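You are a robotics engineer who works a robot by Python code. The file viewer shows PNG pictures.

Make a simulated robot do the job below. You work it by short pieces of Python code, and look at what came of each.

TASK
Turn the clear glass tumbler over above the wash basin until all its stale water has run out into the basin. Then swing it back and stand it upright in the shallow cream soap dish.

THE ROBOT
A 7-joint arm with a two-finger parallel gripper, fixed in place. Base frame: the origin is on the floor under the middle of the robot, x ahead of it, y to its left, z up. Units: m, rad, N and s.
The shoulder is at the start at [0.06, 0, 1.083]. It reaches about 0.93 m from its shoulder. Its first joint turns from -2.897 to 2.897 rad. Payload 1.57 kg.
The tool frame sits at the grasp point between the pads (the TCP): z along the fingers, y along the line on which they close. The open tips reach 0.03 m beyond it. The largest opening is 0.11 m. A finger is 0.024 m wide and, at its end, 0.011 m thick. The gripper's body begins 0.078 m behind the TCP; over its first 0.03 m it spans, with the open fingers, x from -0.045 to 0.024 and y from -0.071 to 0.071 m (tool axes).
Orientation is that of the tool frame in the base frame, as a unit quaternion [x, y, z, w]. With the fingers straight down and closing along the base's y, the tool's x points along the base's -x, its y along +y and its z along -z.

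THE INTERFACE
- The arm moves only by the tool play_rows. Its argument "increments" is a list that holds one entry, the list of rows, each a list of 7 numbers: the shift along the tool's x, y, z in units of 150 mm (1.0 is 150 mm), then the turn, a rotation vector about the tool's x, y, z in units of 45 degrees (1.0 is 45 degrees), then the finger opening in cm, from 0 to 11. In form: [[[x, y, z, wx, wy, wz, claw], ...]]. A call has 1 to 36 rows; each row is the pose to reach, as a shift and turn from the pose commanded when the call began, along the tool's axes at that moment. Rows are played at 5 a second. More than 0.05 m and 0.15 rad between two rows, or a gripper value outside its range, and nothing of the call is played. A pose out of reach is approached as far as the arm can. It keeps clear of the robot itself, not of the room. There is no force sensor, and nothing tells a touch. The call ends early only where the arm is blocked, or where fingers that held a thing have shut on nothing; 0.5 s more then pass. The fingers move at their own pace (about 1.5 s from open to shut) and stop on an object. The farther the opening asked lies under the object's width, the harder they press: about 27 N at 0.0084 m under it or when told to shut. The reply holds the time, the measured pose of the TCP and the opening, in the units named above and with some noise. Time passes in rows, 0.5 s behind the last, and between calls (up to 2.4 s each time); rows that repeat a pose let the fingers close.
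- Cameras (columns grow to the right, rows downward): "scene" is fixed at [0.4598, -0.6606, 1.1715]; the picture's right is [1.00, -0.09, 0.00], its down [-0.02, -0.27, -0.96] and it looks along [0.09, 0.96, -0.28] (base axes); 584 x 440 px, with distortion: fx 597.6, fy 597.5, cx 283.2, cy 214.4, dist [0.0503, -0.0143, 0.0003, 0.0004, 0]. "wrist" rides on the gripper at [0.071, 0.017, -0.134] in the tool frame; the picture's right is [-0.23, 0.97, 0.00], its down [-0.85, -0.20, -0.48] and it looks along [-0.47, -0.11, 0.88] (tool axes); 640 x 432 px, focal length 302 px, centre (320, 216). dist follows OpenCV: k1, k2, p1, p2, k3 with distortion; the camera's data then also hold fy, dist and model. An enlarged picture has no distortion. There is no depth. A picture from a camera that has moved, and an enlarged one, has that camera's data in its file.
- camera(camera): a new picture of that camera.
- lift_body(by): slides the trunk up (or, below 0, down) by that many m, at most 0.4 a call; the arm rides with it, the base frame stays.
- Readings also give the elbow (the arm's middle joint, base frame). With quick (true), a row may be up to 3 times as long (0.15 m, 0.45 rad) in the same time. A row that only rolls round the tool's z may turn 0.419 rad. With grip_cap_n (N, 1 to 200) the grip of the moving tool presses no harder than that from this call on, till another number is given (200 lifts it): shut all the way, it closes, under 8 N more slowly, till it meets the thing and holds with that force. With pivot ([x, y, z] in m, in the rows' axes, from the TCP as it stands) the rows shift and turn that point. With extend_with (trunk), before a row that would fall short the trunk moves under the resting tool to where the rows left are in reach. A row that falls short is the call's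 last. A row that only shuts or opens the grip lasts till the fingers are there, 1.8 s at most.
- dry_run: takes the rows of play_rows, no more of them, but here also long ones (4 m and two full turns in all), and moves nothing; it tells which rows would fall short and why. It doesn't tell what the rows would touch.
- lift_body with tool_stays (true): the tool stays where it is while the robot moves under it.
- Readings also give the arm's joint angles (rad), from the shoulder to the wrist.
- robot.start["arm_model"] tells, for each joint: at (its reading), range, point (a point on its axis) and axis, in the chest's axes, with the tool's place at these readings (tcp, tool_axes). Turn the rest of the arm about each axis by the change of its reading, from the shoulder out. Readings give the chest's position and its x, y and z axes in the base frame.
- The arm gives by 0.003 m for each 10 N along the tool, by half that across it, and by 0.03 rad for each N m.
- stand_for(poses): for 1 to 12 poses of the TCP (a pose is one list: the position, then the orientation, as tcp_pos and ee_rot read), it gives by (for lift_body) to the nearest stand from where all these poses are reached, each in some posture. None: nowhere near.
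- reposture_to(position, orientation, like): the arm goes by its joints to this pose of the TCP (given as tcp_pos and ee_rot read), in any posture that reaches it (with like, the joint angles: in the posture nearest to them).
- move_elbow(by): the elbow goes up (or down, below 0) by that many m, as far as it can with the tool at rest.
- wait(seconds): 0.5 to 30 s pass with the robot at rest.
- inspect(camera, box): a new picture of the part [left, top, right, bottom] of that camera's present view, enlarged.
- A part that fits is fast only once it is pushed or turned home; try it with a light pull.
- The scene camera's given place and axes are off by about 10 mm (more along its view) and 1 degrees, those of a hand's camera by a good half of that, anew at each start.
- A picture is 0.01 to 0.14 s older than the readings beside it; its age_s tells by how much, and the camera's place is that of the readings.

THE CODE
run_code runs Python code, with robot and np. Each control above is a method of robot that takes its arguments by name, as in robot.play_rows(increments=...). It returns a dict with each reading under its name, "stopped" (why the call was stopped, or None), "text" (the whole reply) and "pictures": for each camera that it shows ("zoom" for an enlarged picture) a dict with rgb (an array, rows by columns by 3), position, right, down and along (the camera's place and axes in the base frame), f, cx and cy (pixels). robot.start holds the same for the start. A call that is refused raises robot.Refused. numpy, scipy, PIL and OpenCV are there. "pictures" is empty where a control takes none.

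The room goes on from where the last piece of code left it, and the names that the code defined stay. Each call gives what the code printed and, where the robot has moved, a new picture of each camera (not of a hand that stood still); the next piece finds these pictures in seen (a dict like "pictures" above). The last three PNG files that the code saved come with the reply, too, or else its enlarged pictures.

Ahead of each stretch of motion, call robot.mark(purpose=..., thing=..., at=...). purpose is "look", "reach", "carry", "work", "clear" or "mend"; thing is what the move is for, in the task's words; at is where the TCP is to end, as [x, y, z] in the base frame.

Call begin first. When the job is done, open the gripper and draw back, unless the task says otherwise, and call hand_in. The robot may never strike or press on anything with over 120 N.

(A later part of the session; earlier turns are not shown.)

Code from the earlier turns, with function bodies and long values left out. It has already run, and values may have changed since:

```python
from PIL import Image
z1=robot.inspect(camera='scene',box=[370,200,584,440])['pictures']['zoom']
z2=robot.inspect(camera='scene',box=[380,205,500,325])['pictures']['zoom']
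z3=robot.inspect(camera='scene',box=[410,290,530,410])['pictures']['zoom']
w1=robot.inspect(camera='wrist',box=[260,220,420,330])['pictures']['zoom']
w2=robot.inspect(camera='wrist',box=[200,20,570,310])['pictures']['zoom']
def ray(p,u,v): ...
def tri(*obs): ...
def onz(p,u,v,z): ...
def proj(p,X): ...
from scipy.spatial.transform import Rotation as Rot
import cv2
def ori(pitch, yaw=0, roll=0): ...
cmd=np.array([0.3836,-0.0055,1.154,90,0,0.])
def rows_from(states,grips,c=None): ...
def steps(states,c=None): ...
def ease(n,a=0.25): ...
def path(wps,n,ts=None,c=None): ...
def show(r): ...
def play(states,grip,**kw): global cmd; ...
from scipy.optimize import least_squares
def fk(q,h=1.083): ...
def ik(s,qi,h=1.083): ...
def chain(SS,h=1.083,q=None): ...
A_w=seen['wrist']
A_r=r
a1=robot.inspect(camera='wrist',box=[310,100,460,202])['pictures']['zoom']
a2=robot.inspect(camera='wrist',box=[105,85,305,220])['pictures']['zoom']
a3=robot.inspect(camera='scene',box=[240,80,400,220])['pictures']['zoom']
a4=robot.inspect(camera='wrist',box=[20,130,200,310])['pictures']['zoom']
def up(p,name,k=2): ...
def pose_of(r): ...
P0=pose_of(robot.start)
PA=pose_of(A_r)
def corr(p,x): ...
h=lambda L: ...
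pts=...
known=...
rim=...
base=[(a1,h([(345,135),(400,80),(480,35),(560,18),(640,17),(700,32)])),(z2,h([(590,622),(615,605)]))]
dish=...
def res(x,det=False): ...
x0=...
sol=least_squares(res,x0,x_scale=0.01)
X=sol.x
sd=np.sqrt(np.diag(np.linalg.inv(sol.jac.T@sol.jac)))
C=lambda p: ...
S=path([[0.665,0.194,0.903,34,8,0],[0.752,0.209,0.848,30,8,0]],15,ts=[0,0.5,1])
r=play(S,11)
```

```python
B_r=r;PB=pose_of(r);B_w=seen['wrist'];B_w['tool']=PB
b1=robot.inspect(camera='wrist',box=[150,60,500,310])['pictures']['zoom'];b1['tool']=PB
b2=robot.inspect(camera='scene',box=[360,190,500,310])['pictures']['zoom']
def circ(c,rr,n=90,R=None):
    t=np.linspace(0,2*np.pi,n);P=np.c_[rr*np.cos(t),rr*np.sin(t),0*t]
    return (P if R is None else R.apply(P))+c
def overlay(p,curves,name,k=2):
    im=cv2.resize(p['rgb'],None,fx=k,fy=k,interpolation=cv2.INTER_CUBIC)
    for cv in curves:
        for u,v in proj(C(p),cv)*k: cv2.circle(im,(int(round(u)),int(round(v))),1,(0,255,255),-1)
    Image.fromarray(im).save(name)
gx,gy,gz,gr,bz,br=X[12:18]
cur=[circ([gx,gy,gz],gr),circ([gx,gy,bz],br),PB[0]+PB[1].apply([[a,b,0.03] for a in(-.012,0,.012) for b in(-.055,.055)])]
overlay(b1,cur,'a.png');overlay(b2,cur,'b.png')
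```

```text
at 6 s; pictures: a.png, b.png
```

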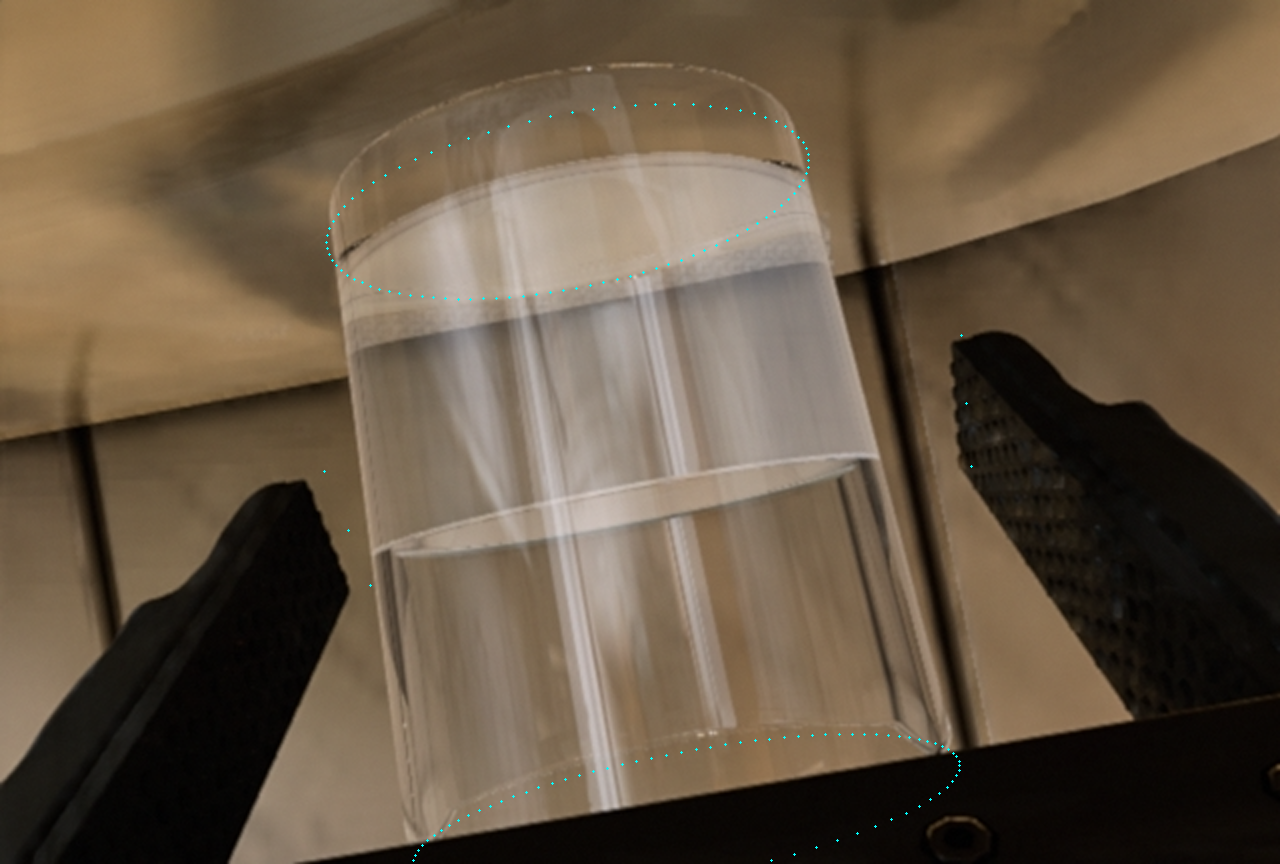

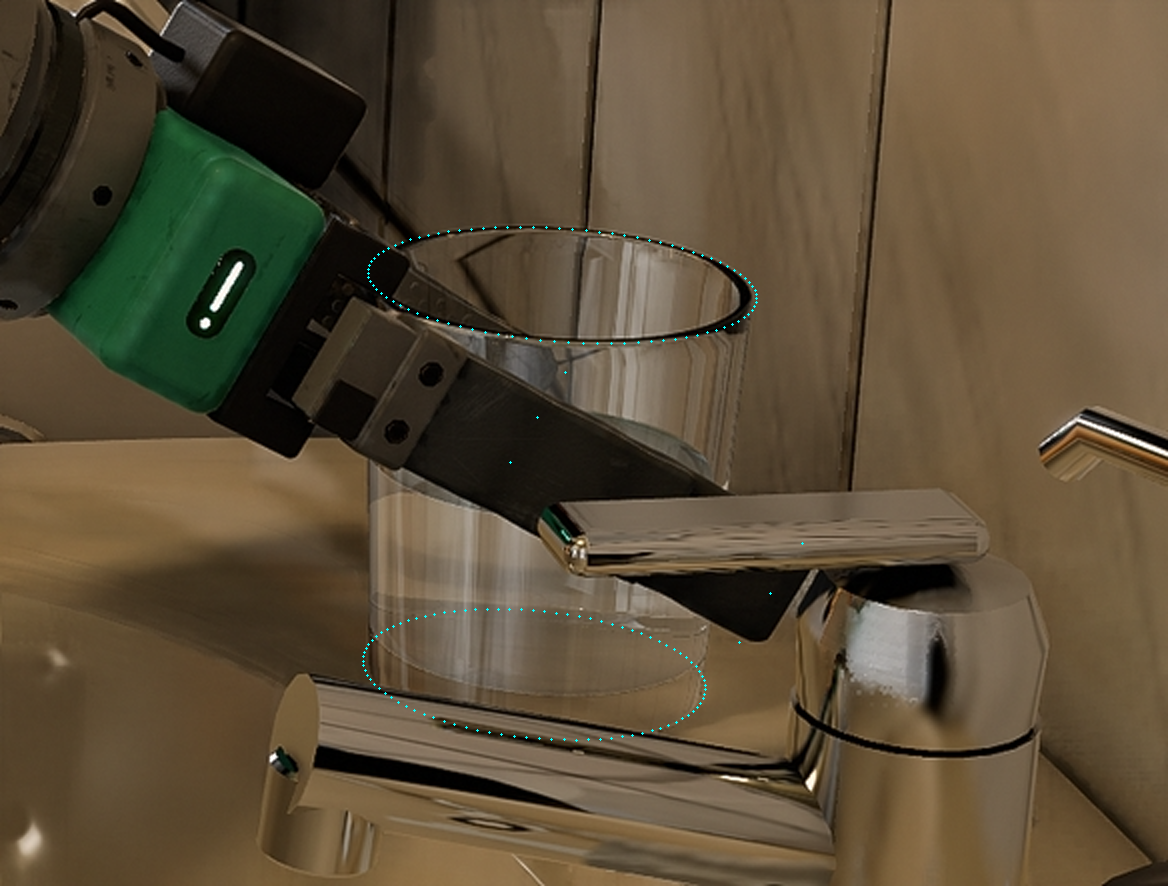

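```python
for p in (w1,A_w,a1,B_w,b1):
    t,R=p['tool'];print(p['position'],R.inv().apply(p['position']-t).round(4),R.inv().apply(p['along']).round(4),R.inv().apply(p['right']).round(4))
rr=robot.camera(camera='wrist');print(rr.keys(),rr['text'])
```

```text
[0.3109 0.0118 1.2861] [ 0.0724  0.0183 -0.1325] [-0.4639 -0.1094  0.8791] [-0.2273  0.9738  0.0013]
[0.4283 0.1276 1.05  ] [ 0.0716  0.0179 -0.1331] [-0.4674 -0.1122  0.8769] [-0.2294  0.9733  0.0025]
[0.4283 0.1276 1.05  ] [ 0.0716  0.0179 -0.1331] [-0.4674 -0.1122  0.8769] [-0.2294  0.9733  0.0025]
[0.5993 0.2052 0.8538] [ 0.0717  0.0146 -0.134 ] [-0.4664 -0.1109  0.8777] [-0.2276  0.9738  0.0021]
[0.5993 0.2052 0.8538] [ 0.0717  0.0146 -0.134 ] [-0.4664 -0.1109  0.8777] [-0.2276  0.9738  0.0021]
dict_keys(['stopped', 'text', 'taken', 'pictures']) taken
at 6 s; pictures: none, as the robot has not moved
```

```python
cam_t=np.array([0.0714,0.0172,-0.1337]);al=np.array([-0.4664,-0.1110,0.8776]);ri=np.array([-0.228,0.9737,0.002]);al/=np.linalg.norm(al);ri-=al*(ri@al);ri/=np.linalg.norm(ri)
Rc=np.c_[ri,np.cross(al,ri),al]
def tool_of(p):
    R=Rot.from_matrix(np.c_[p['right'],p['down'],p['along']]@Rc.T);return p['position']-R.apply(cam_t),R
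for p in (w1,w2,a1,a2,a4,A_w,B_w,b1): p['tool']=tool_of(p)
PA=A_w['tool'];PB=B_w['tool'];print(w1['tool'][0],PA[0],PB[0])
known=[(a3,PA[0]+PA[1].apply([0,-0.06,0.03]),(367.5,384),3),(b2,PB[0]+PB[1].apply([0.012,-0.06,0.03]),(381,323),3),
 (A_w,PA[0]+PA[1].apply([0.0115,-0.055,0.03]),(227,198.5),2),(A_w,PA[0]+PA[1].apply([-0.0115,-0.055,0.03]),(240.5,230),2),
 (A_w,PA[0]+PA[1].apply([0.0115,0.055,0.03]),(415,158.5),2),(A_w,PA[0]+PA[1].apply([-0.0115,0.055,0.03]),(417,195),2)]
base=base[:2]+[(b1,h([(333,195),(355,160),(400,127),(480,92),(580,68),(660,63),(730,73),(780,98)]))]
sides=[(b1,h([(342,310),(373,555),(403,810),(812,200),(878,455),(945,720)])),(a1,h([(322,290),(365,590),(775,150),(870,400)])),(z2,h([(295,300),(297,520),(660,330),(636,540)]))]
res0=res
def res2(x,det=False):
    out=res0(x,True)
    gx,gy,gz,gr,bz,br=x[12:18]
    for p,uv in sides:
        c=corr(p,x);e=[]
        for u,v in uv:
            o,d=ray(c,u,v);t=((np.array([gx,gy])-o[:2])@d[:2])/(d[:2]@d[:2]);Q=o+t*d
            e.append((np.hypot(Q[0]-gx,Q[1]-gy)-(br+(gr-br)*(Q[2]-bz)/(gz-bz)))/0.0006)
        out.append(np.array(e))
    return out if det else np.concatenate(out)
sol=least_squares(res2,X,x_scale=0.01);X=sol.x
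sd=np.sqrt(np.diag(np.linalg.inv(sol.jac.T@sol.jac)))
for n,a,b in(('scene',0,6),('wrist',6,12),('glass',12,18),('dish',18,24),('pts',24,33)): print(n,X[a:b].round(4),sd[a:b].round(4))
for o in res2(X,True): print(np.round(o,1))
gx,gy,gz,gr,bz,br=X[12:18]
cur=[circ([gx,gy,gz],gr),circ([gx,gy,bz],br),PB[0]+PB[1].apply([[a,b,0.03] for a in(-.012,0,.012) for b in(-.055,.055)])]
overlay(b1,cur,'a.png')
```

```text
[ 0.38218738 -0.00515631  1.15230881] [0.56984911 0.12519671 0.99318834] [0.75170125 0.208594   0.84815812]
scene [-0.0009  0.001   0.001  -0.009   0.0085  0.0083] [0.0037 0.0048 0.0034 0.0036 0.0043 0.0048]
wrist [ 0.0038 -0.0005 -0.0029  0.0013  0.0039 -0.0042] [0.0006 0.0007 0.0012 0.0018 0.0026 0.0021]
glass [0.7524 0.2092 0.8835 0.0398 0.7914 0.035 ] [0.0011 0.0007 0.0007 0.0003 0.0009 0.0003]
dish [ 0.7331 -0.0359  0.8081  0.045   0.0692 -0.1338] [0.0014 0.0011 0.0011 0.0005 0.0006 0.0174]
pts [ 0.5437  0.0592  0.6587  0.7085 -0.0001  0.755   0.6587  0.0597  0.8482] [0.0018 0.0017 0.003  0.0016 0.0011 0.0017 0.0014 0.0009 0.0014]
[-0.1  0.1  0.1]
[-0.5  0.5  0.5]
[ 0.8 -0.1 -0.6]
[ 0.1  0.4 -0.4]
[-0.1  0.1]
[0.  0.1]
[ 0.6 -0.1]
[ 0.6 -0.7]
[-0.3  0.2]
[0.3 0.1]
[ 0.5 -0.2]
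[-0.2  0.1]
[0.3 0.1]
[-0.4  0.4]
[ 1.4 -0.1]
[ 1.1 -0. ]
[-1.4  0.4]
[-0.9  0.2]
[ 0.3 -1.2 -0.1  0.5  0.1 -1.1 -0.4  0.4  0.4 -0.3 -0.6 -0.4]
[ 0.2 -0.3  0.1  0.6  0.8  0.5  0.  -0.3  0.8  0.4 -0.   0.   0.2  0.6]
[-0.7 -0.8 -0.7 -1.  -0.8 -0.4]
[-0.6 -0.5]
[-0.   0.2  0.3  0.5  0.7  0.7  0.5  0.3]
[-1.2]
[-0.3 -0.1 -0.3  0.1  0.7  0.4 -0.5 -0.3 -0.2 -0.2  0.3  0.8]
[-0.  -0.5 -0.9 -0.7 -0.5 -0.4 -0.4 -0.4 -0.2  0.  -0.3 -0.3  0.5  0.3 -0.4 -0.4 -0.1 -0.1]
[ 0.5 -0.3  0.2  1.2  1.8  1.1 -0.4 -0. ]
[ 0.   0.1  0.7  0.5  0.4 -0.1]
[-0.6 -0.1 -0.4 -0.4]
[ 0.1 -0.3 -0.8  0.6]
at 6 s; pictures: a.png
```

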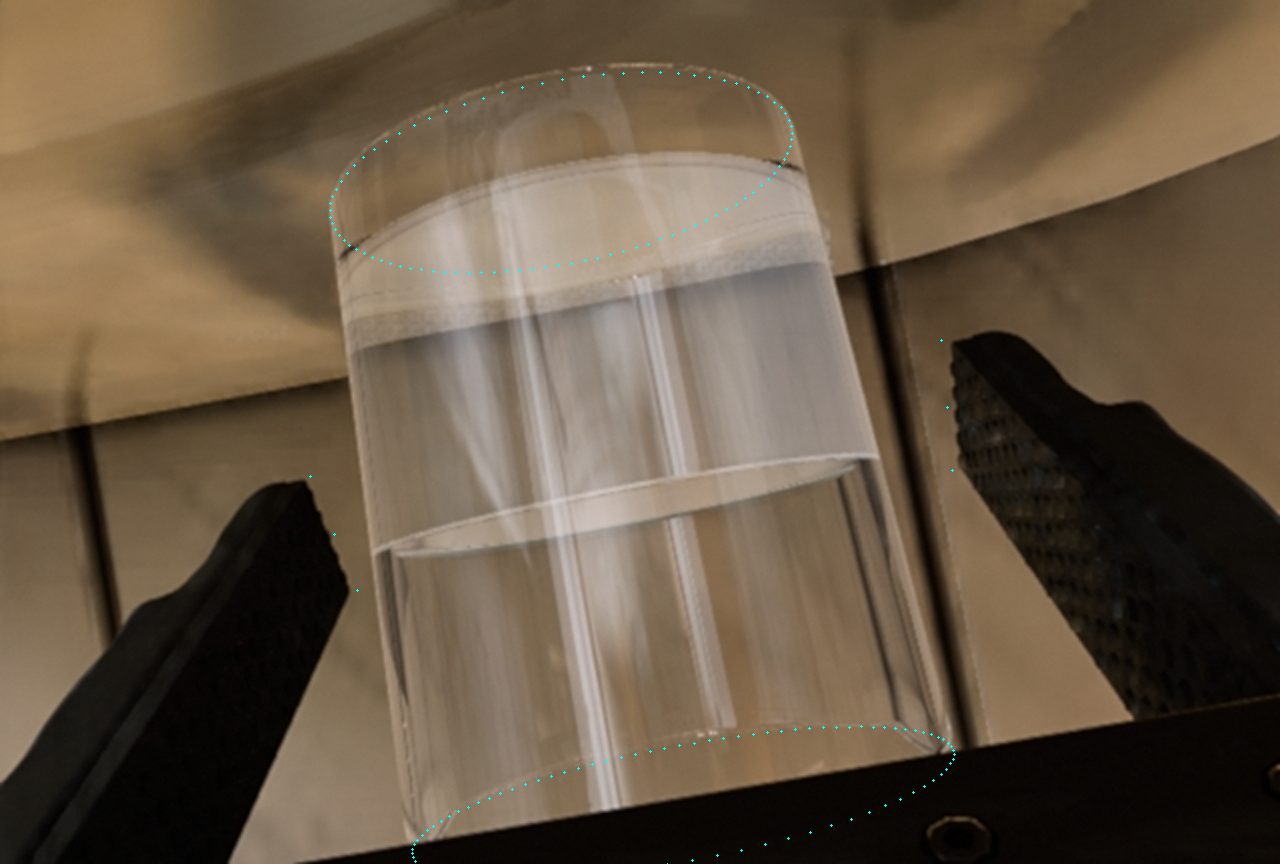

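```python
r=play([cmd.copy()],0,grip_cap_n=24)
```

```text
clock: 7.8
tcp_pos: [0.752, 0.2112, 0.8481]
ee_rot: [-0.059, 0.865, 0.033, 0.497]
grip_width: 0.0771
joint angles: [-0.394, 0.702, 0.428, 1.339, 0.239, -0.346, 0.213]
elbow: [0.2982, 0.1018, 1.2357]
joints allow a turn about the tool's z of: [2.793, -3.142]
trunk travel left (down, up): [-0.49, 0.1]
chest position: [-0.0006, -0.0001, 1.0824]
chest axes: [[1.0, 0.0001, 0.0], [-0.0001, 1.0, -0.0001], [0.0, 0.0001, 1.0]]
cmd [ 0.752  0.209  0.848 30.     8.     0.   ] err [-0.      0.0022  0.0001] [-0.12  0.23 -0.25]
at 8 s; pictures: scene, wrist
```

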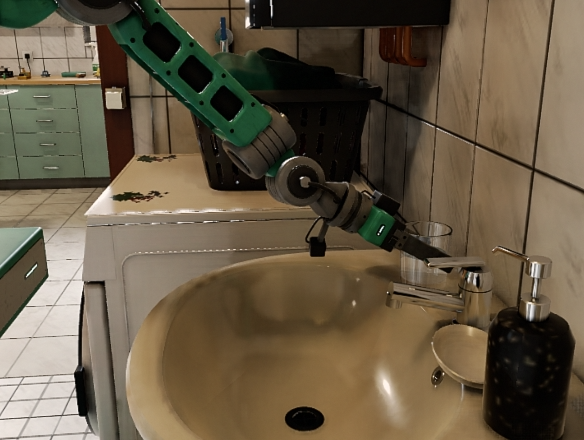

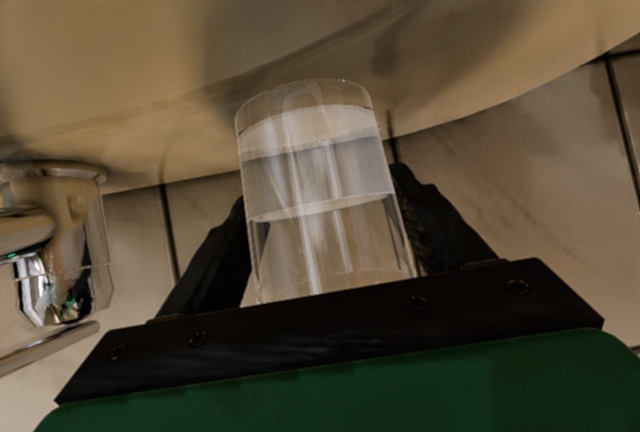

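```python
G_w=seen['wrist'];G_w['tool']=tool_of(G_w);print(G_w['tool'][0])
g1=robot.inspect(camera='wrist',box=[150,60,500,310])['pictures']['zoom'];g1['tool']=tool_of(g1)
S=path([[0.745,0.208,0.870,30,8,0],[0.62,0.165,0.882,30,8,0],[0.56,0.06,0.868,30,7,0]],17,ts=[0,0.14,0.6,1])
print(steps(S));print(S.round(3))
c=S[-1]
Sp=path([[0.56,0.055,0.865,27,7,-50],[0.56,0.055,0.868,20,7,-100],[0.56,0.06,0.872,12,7,-165]],18,ts=[0,0.25,0.7,1],c=c)
d=robot.dry_run(increments=[rows_from(np.r_[S,Sp],[0]*35)])['text'];print(d)
chain(Sp[::3],q=r['joint angles'])
if 'every row' in d:
    robot.mark(purpose='carry',thing='clear glass tumbler',at=[0.56,0.06,0.868])
    r=play(S,0)
```

```text
[0.75190214 0.20850594 0.84798956]
(np.float64(0.028310490750473483), 0.0039951415539483505)
[[ 0.752  0.209  0.85  30.     8.     0.   ]
 [ 0.751  0.209  0.855 30.     8.     0.   ]
 [ 0.749  0.209  0.864 30.     8.     0.   ]
 [ 0.744  0.208  0.87  30.     8.     0.   ]
 [ 0.732  0.205  0.874 30.     8.     0.   ]
 [ 0.711  0.2    0.877 30.     8.     0.   ]
 [ 0.685  0.193  0.879 30.     8.     0.   ]
 [ 0.658  0.184  0.881 30.     8.     0.   ]
 [ 0.634  0.173  0.882 30.     8.     0.   ]
 [ 0.617  0.162  0.882 30.     7.997  0.   ]
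 [ 0.602  0.148  0.881 30.     7.919  0.   ]
 [ 0.589  0.129  0.879 30.     7.752  0.   ]
 [ 0.577  0.108  0.876 30.     7.523  0.   ]
 [ 0.569  0.088  0.873 30.     7.302  0.   ]
 [ 0.564  0.072  0.87  30.     7.135  0.   ]
 [ 0.561  0.063  0.869 30.     7.034  0.   ]
 [ 0.56   0.06   0.868 30.     7.     0.   ]]
every row is in reach
[ 0.56   0.06   0.868 29.911  7.    -1.904] [-0.11  0.13  0.57  2.14 -0.01 -0.76 -0.04] 0.0 [[0.21, 0.02, 1.33], [0.35, 0.03, 0.99]]
[  0.56    0.056   0.866  28.503   7.    -29.018] [-0.1   0.15  0.59  2.13 -0.03 -0.8  -0.54] 0.0 [[0.21, 0.02, 1.33], [0.35, 0.03, 0.98]]
[  0.56    0.055   0.865  25.627   7.    -62.8  ] [-0.09  0.16  0.63  2.12 -0.05 -0.89 -1.15] 0.0 [[0.22, 0.01, 1.32], [0.34, 0.03, 0.97]]
[  0.56    0.055   0.867  22.304   7.    -84.368] [-0.08  0.17  0.67  2.1  -0.07 -0.98 -1.55] 0.0 [[0.23, 0.01, 1.31], [0.34, 0.03, 0.96]]
[   0.56     0.056    0.869   17.821    7.    -117.023] [-0.07  0.17  0.75  2.05 -0.1  -1.09 -2.15] 0.0 [[0.23, 0.01, 1.3], [0.33, 0.03, 0.94]]
[   0.56     0.059    0.871   13.015    7.    -156.551] [-0.21  0.5   0.37  2.24  0.32 -1.31 -2.4 ] 0.001 [[0.28, 0.04, 1.29], [0.32, 0.03, 0.93]]
clock: 11.6
tcp_pos: [0.5613, 0.0603, 0.8677]
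ee_rot: [-0.052, 0.865, 0.029, 0.497]
grip_width: 0.0768
joint angles: [-0.124, 0.105, 0.614, 2.117, 0.007, -0.738, 0.005]
elbow: [0.2066, 0.017, 1.3312]
joints allow a turn about the tool's z of: [2.967, -2.967]
trunk travel left (down, up): [-0.49, 0.1]
chest position: [-0.0002, -0.0, 1.0824]
chest axes: [[1.0, 0.0, -0.0004], [0.0, 1.0, -0.0002], [0.0004, 0.0002, 1.0]]
cmd [ 0.56   0.06   0.868 30.     7.     0.   ] err [ 0.0013  0.0003 -0.0003] [-0.12  0.23 -0.17]
at 12 s; pictures: scene, wrist, 024_zoom.png
```

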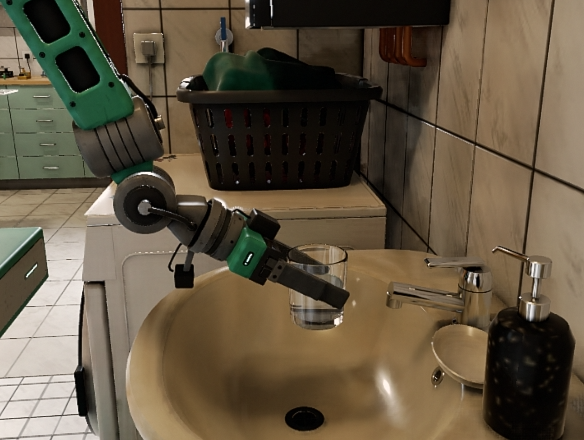

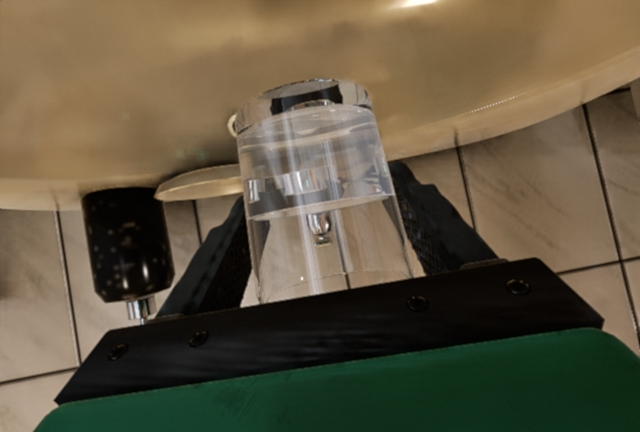

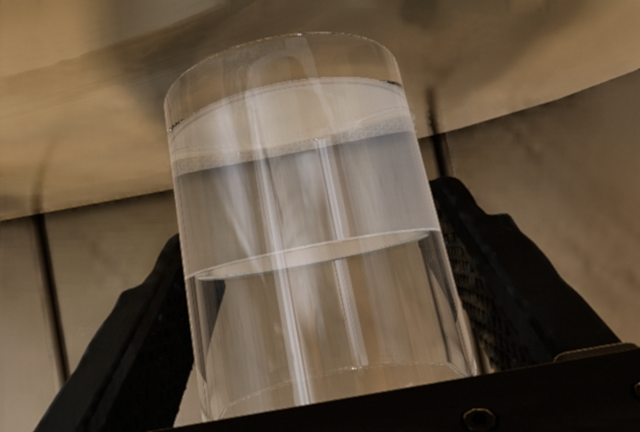

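```python
C_w=seen['wrist'];C_w['tool']=tool_of(C_w)
c1=robot.inspect(camera='wrist',box=[70,130,270,265])['pictures']['zoom'];c1['tool']=tool_of(c1)
c2=robot.inspect(camera='scene',box=[255,230,385,340])['pictures']['zoom']
Sp=path([[0.56,0.052,0.862,28,7,-48],[0.56,0.048,0.862,21,7,-102],[0.565,0.055,0.885,6,7,-164]],32,ts=[0,0.25,0.68,1])
a_t=ori(30).inv().apply([0,0,1])
print(steps(Sp),[round(float(np.degrees(np.arccos(ori(*s[3:]).apply(a_t)[2])))) for s in Sp])
d=robot.dry_run(increments=[rows_from(Sp,[0]*len(Sp))])['text'];print(d)
if 'every row' in d and steps(Sp)[1]<0.149:
    robot.mark(purpose='work',thing='clear glass tumbler',at=[0.565,0.055,0.885])
    r=play(Sp,0)
    e1=robot.inspect(camera='scene',box=[200,200,440,440])['pictures']['zoom']
```

```text
(np.float64(0.0035756377262016106), 0.1422921639740229) [0, 2, 4, 8, 12, 17, 23, 29, 36, 42, 47, 52, 56, 61, 65, 69, 73, 78, 82, 88, 93, 100, 106, 113, 120, 126, 131, 135, 137, 139, 140, 141]
every row is in reach
clock: 18.7
tcp_pos: [0.5653, 0.0549, 0.8842]
ee_rot: [0.741, -0.062, 0.656, -0.131]
grip_width: 0.0767
joint angles: [-0.052, -0.161, 1.379, 1.66, -0.175, -1.199, -3.03]
elbow: [0.193, 0.0069, 1.2563]
joints allow a turn about the tool's z of: [6.283, 0.0]
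trunk travel left (down, up): [-0.49, 0.1]
chest position: [-0.0004, -0.0001, 1.0822]
chest axes: [[1.0, 0.0, -0.0002], [0.0, 1.0, -0.0001], [0.0002, 0.0001, 1.0]]
cmd [   0.565    0.055    0.885    6.       7.    -164.   ] err [ 0.0003 -0.0001 -0.0008] [ 0.07  0.06 -0.5 ]
at 19 s; pictures: scene, wrist, 028_zoom.png, 029_zoom.png, 032_zoom.png
```

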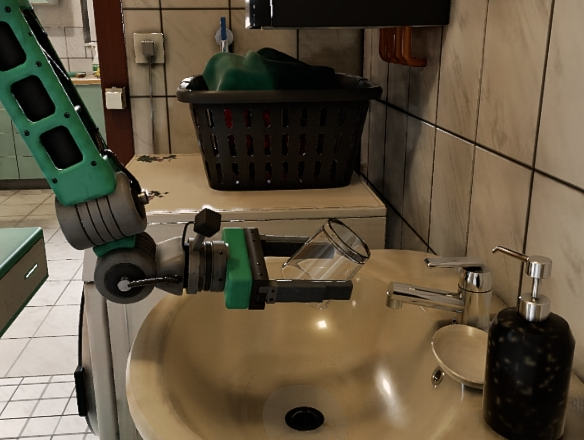

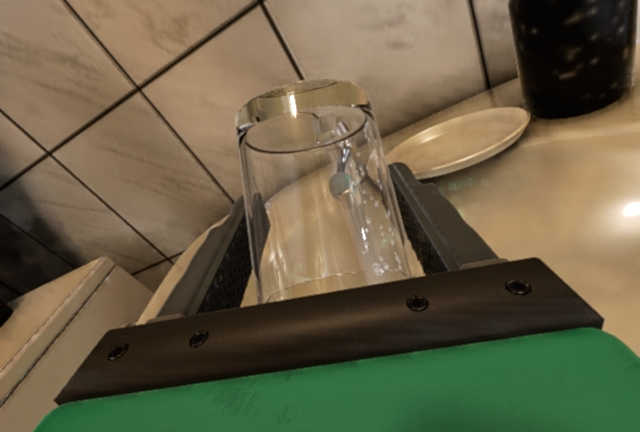

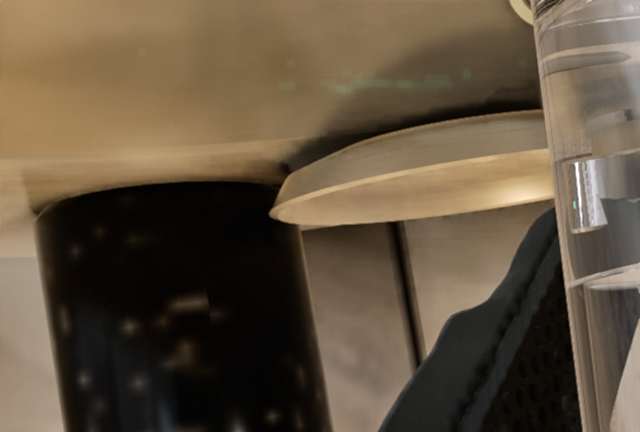

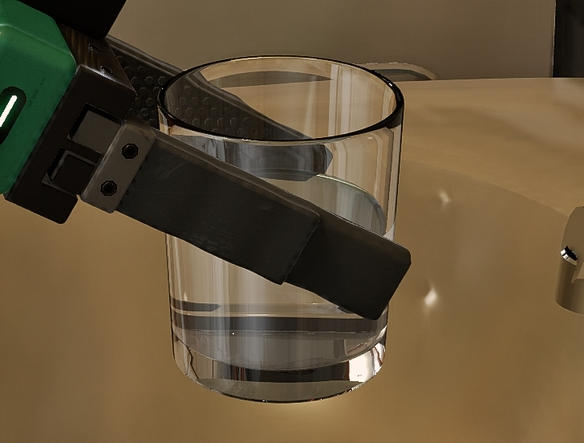

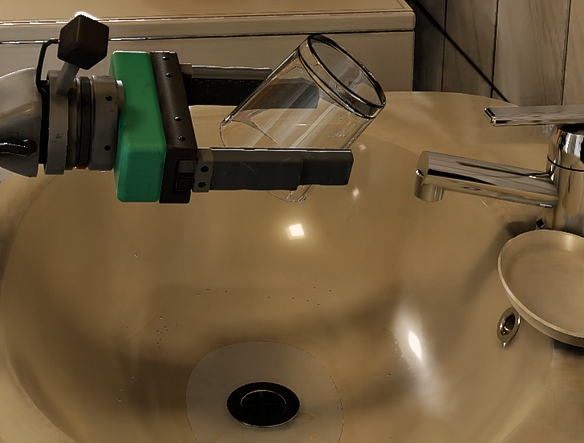

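```python
D_w=seen['wrist'];D_w['tool']=tool_of(D_w)
d1=robot.inspect(camera='wrist',box=[370,85,550,206])['pictures']['zoom'];d1['tool']=tool_of(d1)
d2=robot.inspect(camera='scene',box=[260,210,400,340])['pictures']['zoom']
def ell(X,k=0,dz=0):
    dx,dy,z,da,db,th=X[18:24];t=np.linspace(0,2*np.pi,90)
    return Rot.from_euler('z',th).apply(np.c_[(da-k)*np.cos(t),(db-k*db/da)*np.sin(t),0*t])+[dx,dy,z+dz]
overlay(d1,[ell(X)],'a.png');up(d2,'b.png');overlay(c1,[ell(X),ell(X,0.005,-0.015)],'c.png')
```

```text
at 19 s; pictures: a.png, b.png, c.png
```

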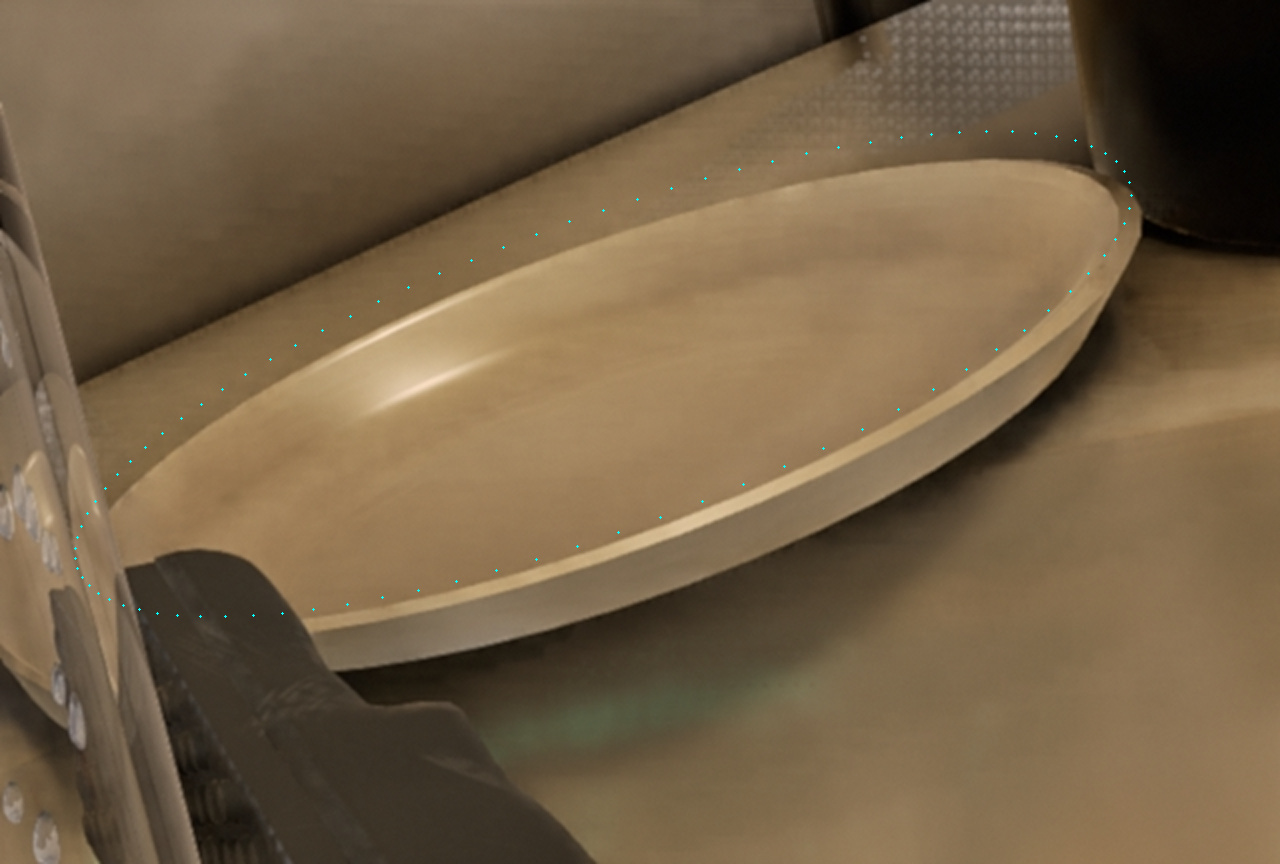

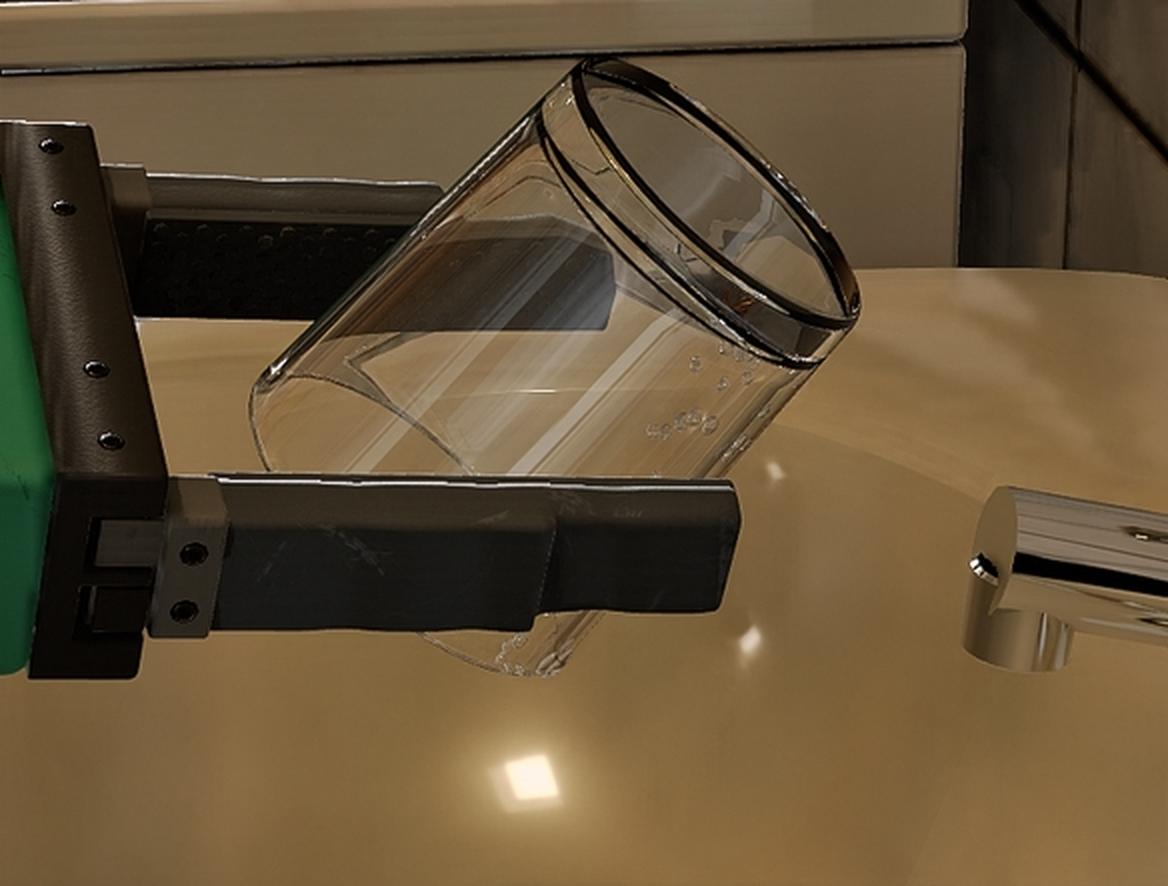

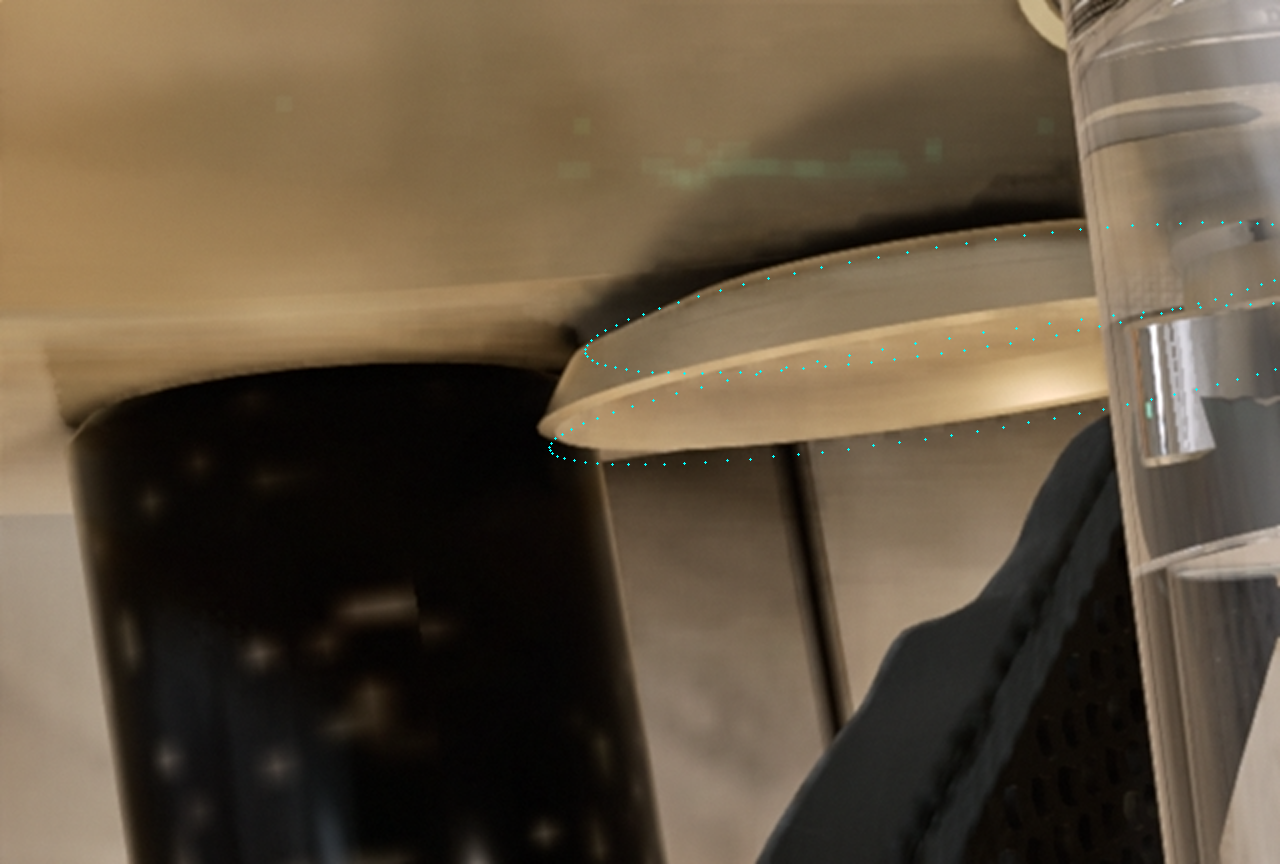

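```python
extra=[(d1,h([(130,492),(220,417),(340,348),(480,283),(640,225),(800,183),(950,160),(1060,163),(1125,188),(1141,218),(1110,287),(1020,366),(900,436),(760,502),(600,564),(450,606),(330,629)])),
       (c1,h([(538,428),(580,402),(680,372),(800,343),(940,316),(1085,298),(600,449),(700,450),(850,438),(1000,415),(1100,398)]))]
def dist_curve(P,uv):
    out=[]
    for q in uv:
        a=P[:-1];b=P[1:];t=np.clip(((q-a)*(b-a)).sum(1)/((b-a)**2).sum(1),0,1);F=a+t[:,None]*(b-a);D=np.linalg.norm(F-q,axis=1);i=D.argmin()
        e=b[i]-a[i];w=q-a[i]
        out.append(D[i]*np.sign(e[0]*w[1]-e[1]*w[0]))
    return np.array(out)
def res3(x,det=False):
    out=res2(x,True)
    for p,uv in extra: out.append(dist_curve(proj(corr(p,x),ell(x)),uv)/p['f']/0.003)
    return out if det else np.concatenate(out)
sol=least_squares(res3,X,x_scale=0.01);X=sol.x
sd=np.sqrt(np.diag(np.linalg.inv(sol.jac.T@sol.jac)))
for n,a,b in(('scene',0,6),('wrist',6,12),('glass',12,18),('dish',18,24),('pts',24,33)): print(n,X[a:b].round(4),sd[a:b].round(4))
for o in res3(X,True)[-14:]: print(np.round(o,1))
overlay(d1,[ell(X),ell(X,0.005,-0.014),circ([X[18],X[19],0.794],0.035)],'a.png');overlay(a2,[ell(X),circ([X[18],X[19],0.794],0.035)],'b.png');overlay(c1,[ell(X),ell(X,0.005,-0.014)],'c.png')
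print('disp base',[onz(C(c1),u/2,v/2,0.79).round(3) for u,v in[(80,425),(200,380),(400,362),(550,375)]])
print('bowl edge',[onz(C(a2),u/2,v/2,0.789).round(3) for u,v in[(0,285),(195,305),(1070,250),(1270,210)]])
```

```text
scene [-0.0007 -0.0115  0.     -0.0046  0.0109  0.0112] [0.0037 0.0035 0.0034 0.0034 0.004  0.0045]
wrist [ 0.0039  0.0006 -0.0044  0.0017  0.0084 -0.0001] [0.0006 0.0006 0.001  0.0016 0.002  0.0019]
glass [0.753  0.21   0.882  0.0402 0.7901 0.0355] [0.0009 0.0005 0.0005 0.0002 0.0008 0.0003]
dish [ 0.7345 -0.037   0.8039  0.0454  0.0704 -0.1464] [0.0008 0.0005 0.0004 0.0004 0.0005 0.0142]
pts [ 0.5425  0.0595  0.6537  0.7092 -0.001   0.7507  0.6591  0.0596  0.8456] [0.0015 0.0015 0.0027 0.0014 0.0008 0.0014 0.0013 0.0006 0.0012]
[ 0.2 -0.9  0.3  1.   0.4 -1.  -0.3  0.8  0.8  0.2 -0.3 -0.4]
[ 0.1 -0.4 -0.2  0.2  0.5  0.2 -0.1 -0.3  0.6  0.1 -0.3 -0.3  0.   0.4]
[-0.6 -0.5 -0.4 -0.6 -0.5 -0.2]
[ 0.  -0.2]
[-0.   0.1  0.2  0.3  0.4  0.4  0.3  0.3]
[-1.1]
[-0.   0.4  0.2  0.6  1.1  0.7 -0.3 -0.3 -0.4 -0.4  0.1  0.7]
[ 0.1 -0.5 -1.1 -0.9 -0.8 -0.8 -0.8 -0.9 -0.7 -0.4 -0.6 -0.4  0.6  0.7  0.1  0.1  0.3  0.2]
[ 0.2 -0.5  0.3  1.4  2.1  1.4 -0.3 -0.3]
[ 0.1  0.3  1.1  0.5  0.2 -0.5]
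[-1.2 -0.4 -0.3 -0.4]
[ 0.2  0.  -0.5  0.5]
[-0.3  0.  -0.2 -0.2 -0.3 -0.4 -0.4 -0.5 -0.3  0.1  0.2  0.2 -0.3 -0.4 -0.2 -0.3 -0.3]
[ 0.6  0.6  0.4  0.6  0.9  0.6 -0.5 -0.1  0.1 -0.1  0. ]
disp base [array([ 0.706, -0.17 ,  0.79 ]), array([ 0.694, -0.142,  0.79 ]), array([ 0.706, -0.118,  0.79 ]), array([ 0.733, -0.109,  0.79 ])]
bowl edge [array([ 0.691, -0.109,  0.789]), array([ 0.704, -0.081,  0.789]), array([0.729, 0.08 , 0.789]), array([0.727, 0.121, 0.789])]
at 19 s; pictures: a.png, b.png, c.png
```

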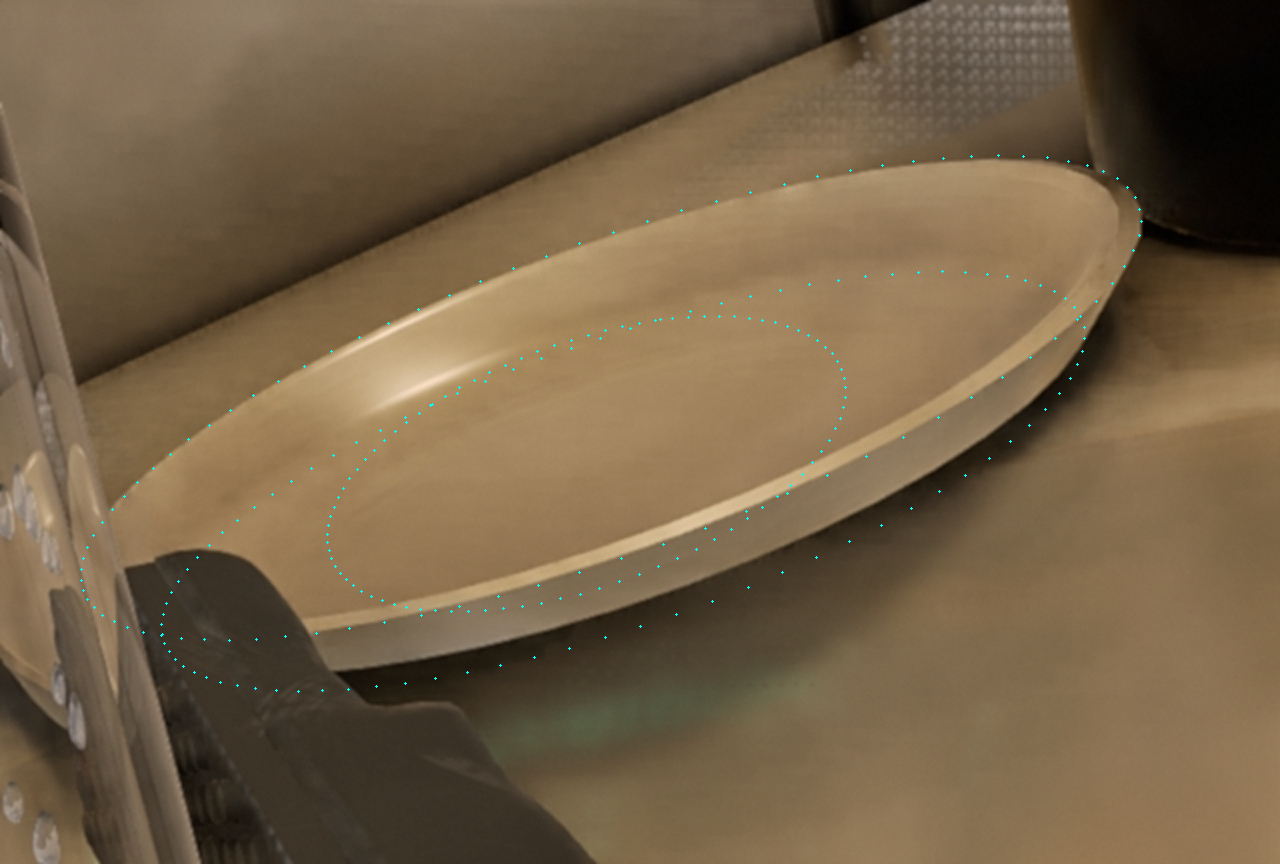

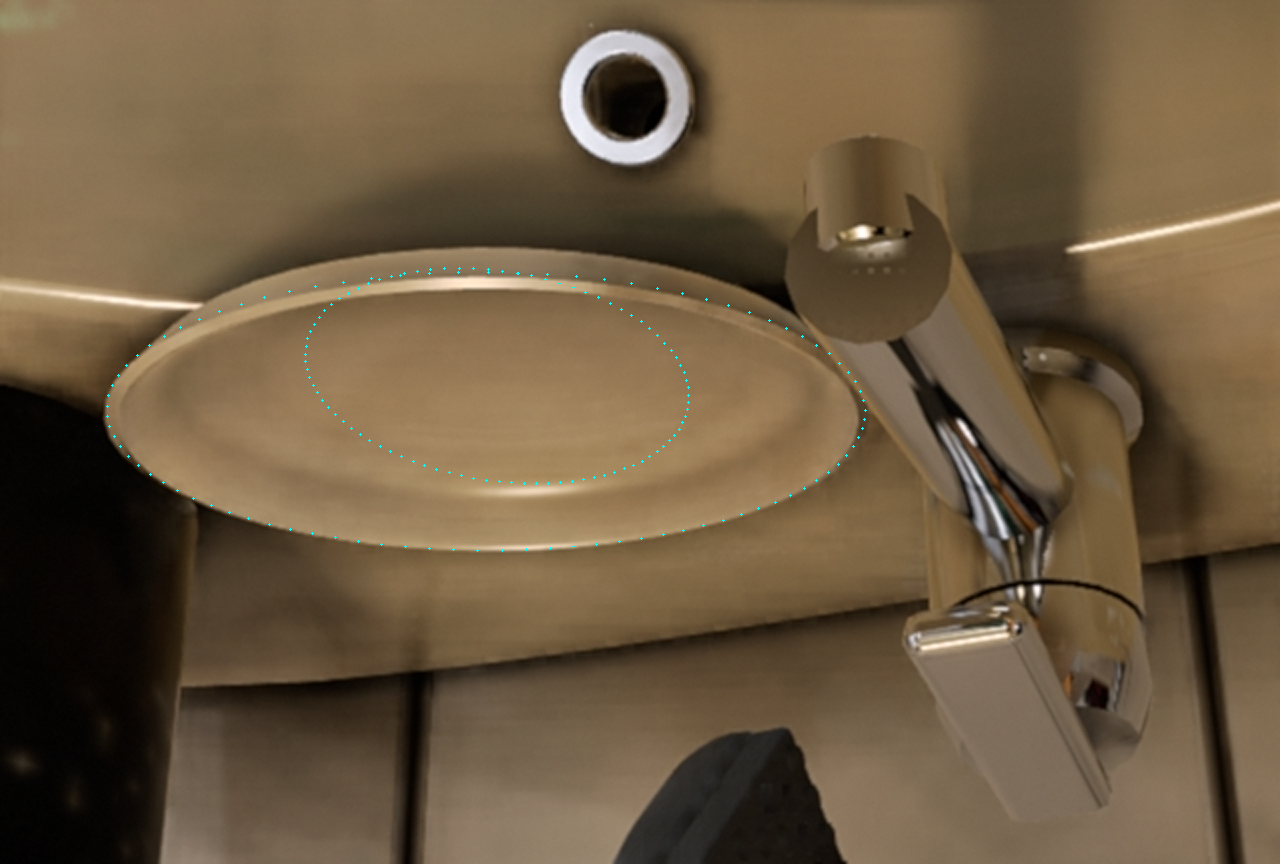

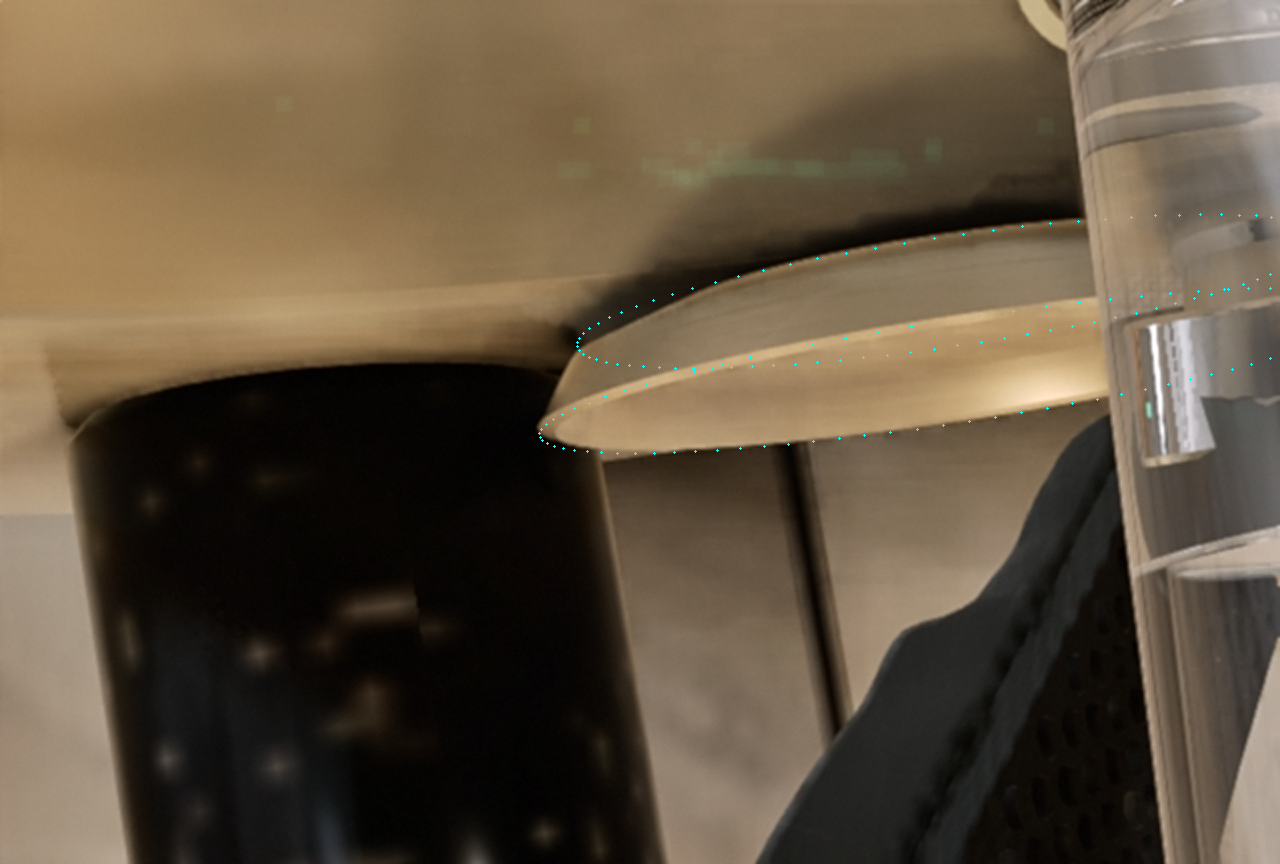

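```python
t=ease(24,0.15)[:,None]
e=np.array([0.575,-0.022,0.884,30,1,0.])
S1=cmd+(e-cmd)*t
S1[:,:3]=cmd[:3]+(e-cmd)[:3]*t**2
S2=path([[0.64,-0.035,0.884,30,0,0],[0.722,-0.038,0.879,30,0,0],[0.7338,-0.038,0.868,30,0,0]],12,ts=[0,0.35,0.82,1],c=e)
print(steps(S1),steps(S2,e))
d=robot.dry_run(increments=[rows_from(np.r_[S1,S2],[0]*36)])['text'];print(d)
if 'every row' in d and steps(S1)[1]<0.1495:
    robot.mark(purpose='carry',thing='clear glass tumbler',at=[0.734,-0.038,0.852])
    r=play(np.r_[S1,S2],0)
    f1=robot.inspect(camera='wrist',box=[130,20,470,250])['pictures']['zoom'];f1['tool']=tool_of(f1)
    f2=robot.inspect(camera='scene',box=[380,250,540,410])['pictures']['zoom']
    Tg,Rg=G_w['tool'];gb=Rg.inv().apply(np.array([X[12],X[13],X[16]])-Tg);gt=Rg.inv().apply(X[12:15]-Tg)
    T,R=f1['tool'];print(T,T+R.apply(gb))
    cur=[ell(X),circ(T+R.apply(gb),X[17]),circ(T+R.apply(gt),X[15])]
    overlay(f1,cur,'a.png');overlay(f2,cur,'b.png')
```

```text
(np.float64(0.00662083146067605), 0.1441679337432013) (np.float64(0.022153318833891527), 0.006067460571128634)
every row is in reach
clock: 26.4
tcp_pos: [0.7329, -0.0385, 0.8679]
ee_rot: [0.002, 0.867, -0.001, 0.499]
grip_width: 0.0767
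joint angles: [0.093, 0.321, 0.846, 1.314, -0.082, -0.382, -0.075]
elbow: [0.2646, -0.018, 1.2598]
joints allow a turn about the tool's z of: [2.967, -2.793]
trunk travel left (down, up): [-0.49, 0.1]
chest position: [-0.0004, -0.0002, 1.0822]
chest axes: [[1.0, 0.0, -0.0002], [0.0, 1.0, 0.0], [0.0002, 0.0, 1.0]]
cmd [ 0.7338 -0.038   0.868  30.      0.      0.    ] err [-0.0009 -0.0005 -0.0001] [ 0.02  0.16 -0.26]
[ 0.73224394 -0.0387154   0.8668623 ] [ 0.73371995 -0.03721367  0.80898675]
at 26 s; pictures: scene, wrist, a.png, b.png
```

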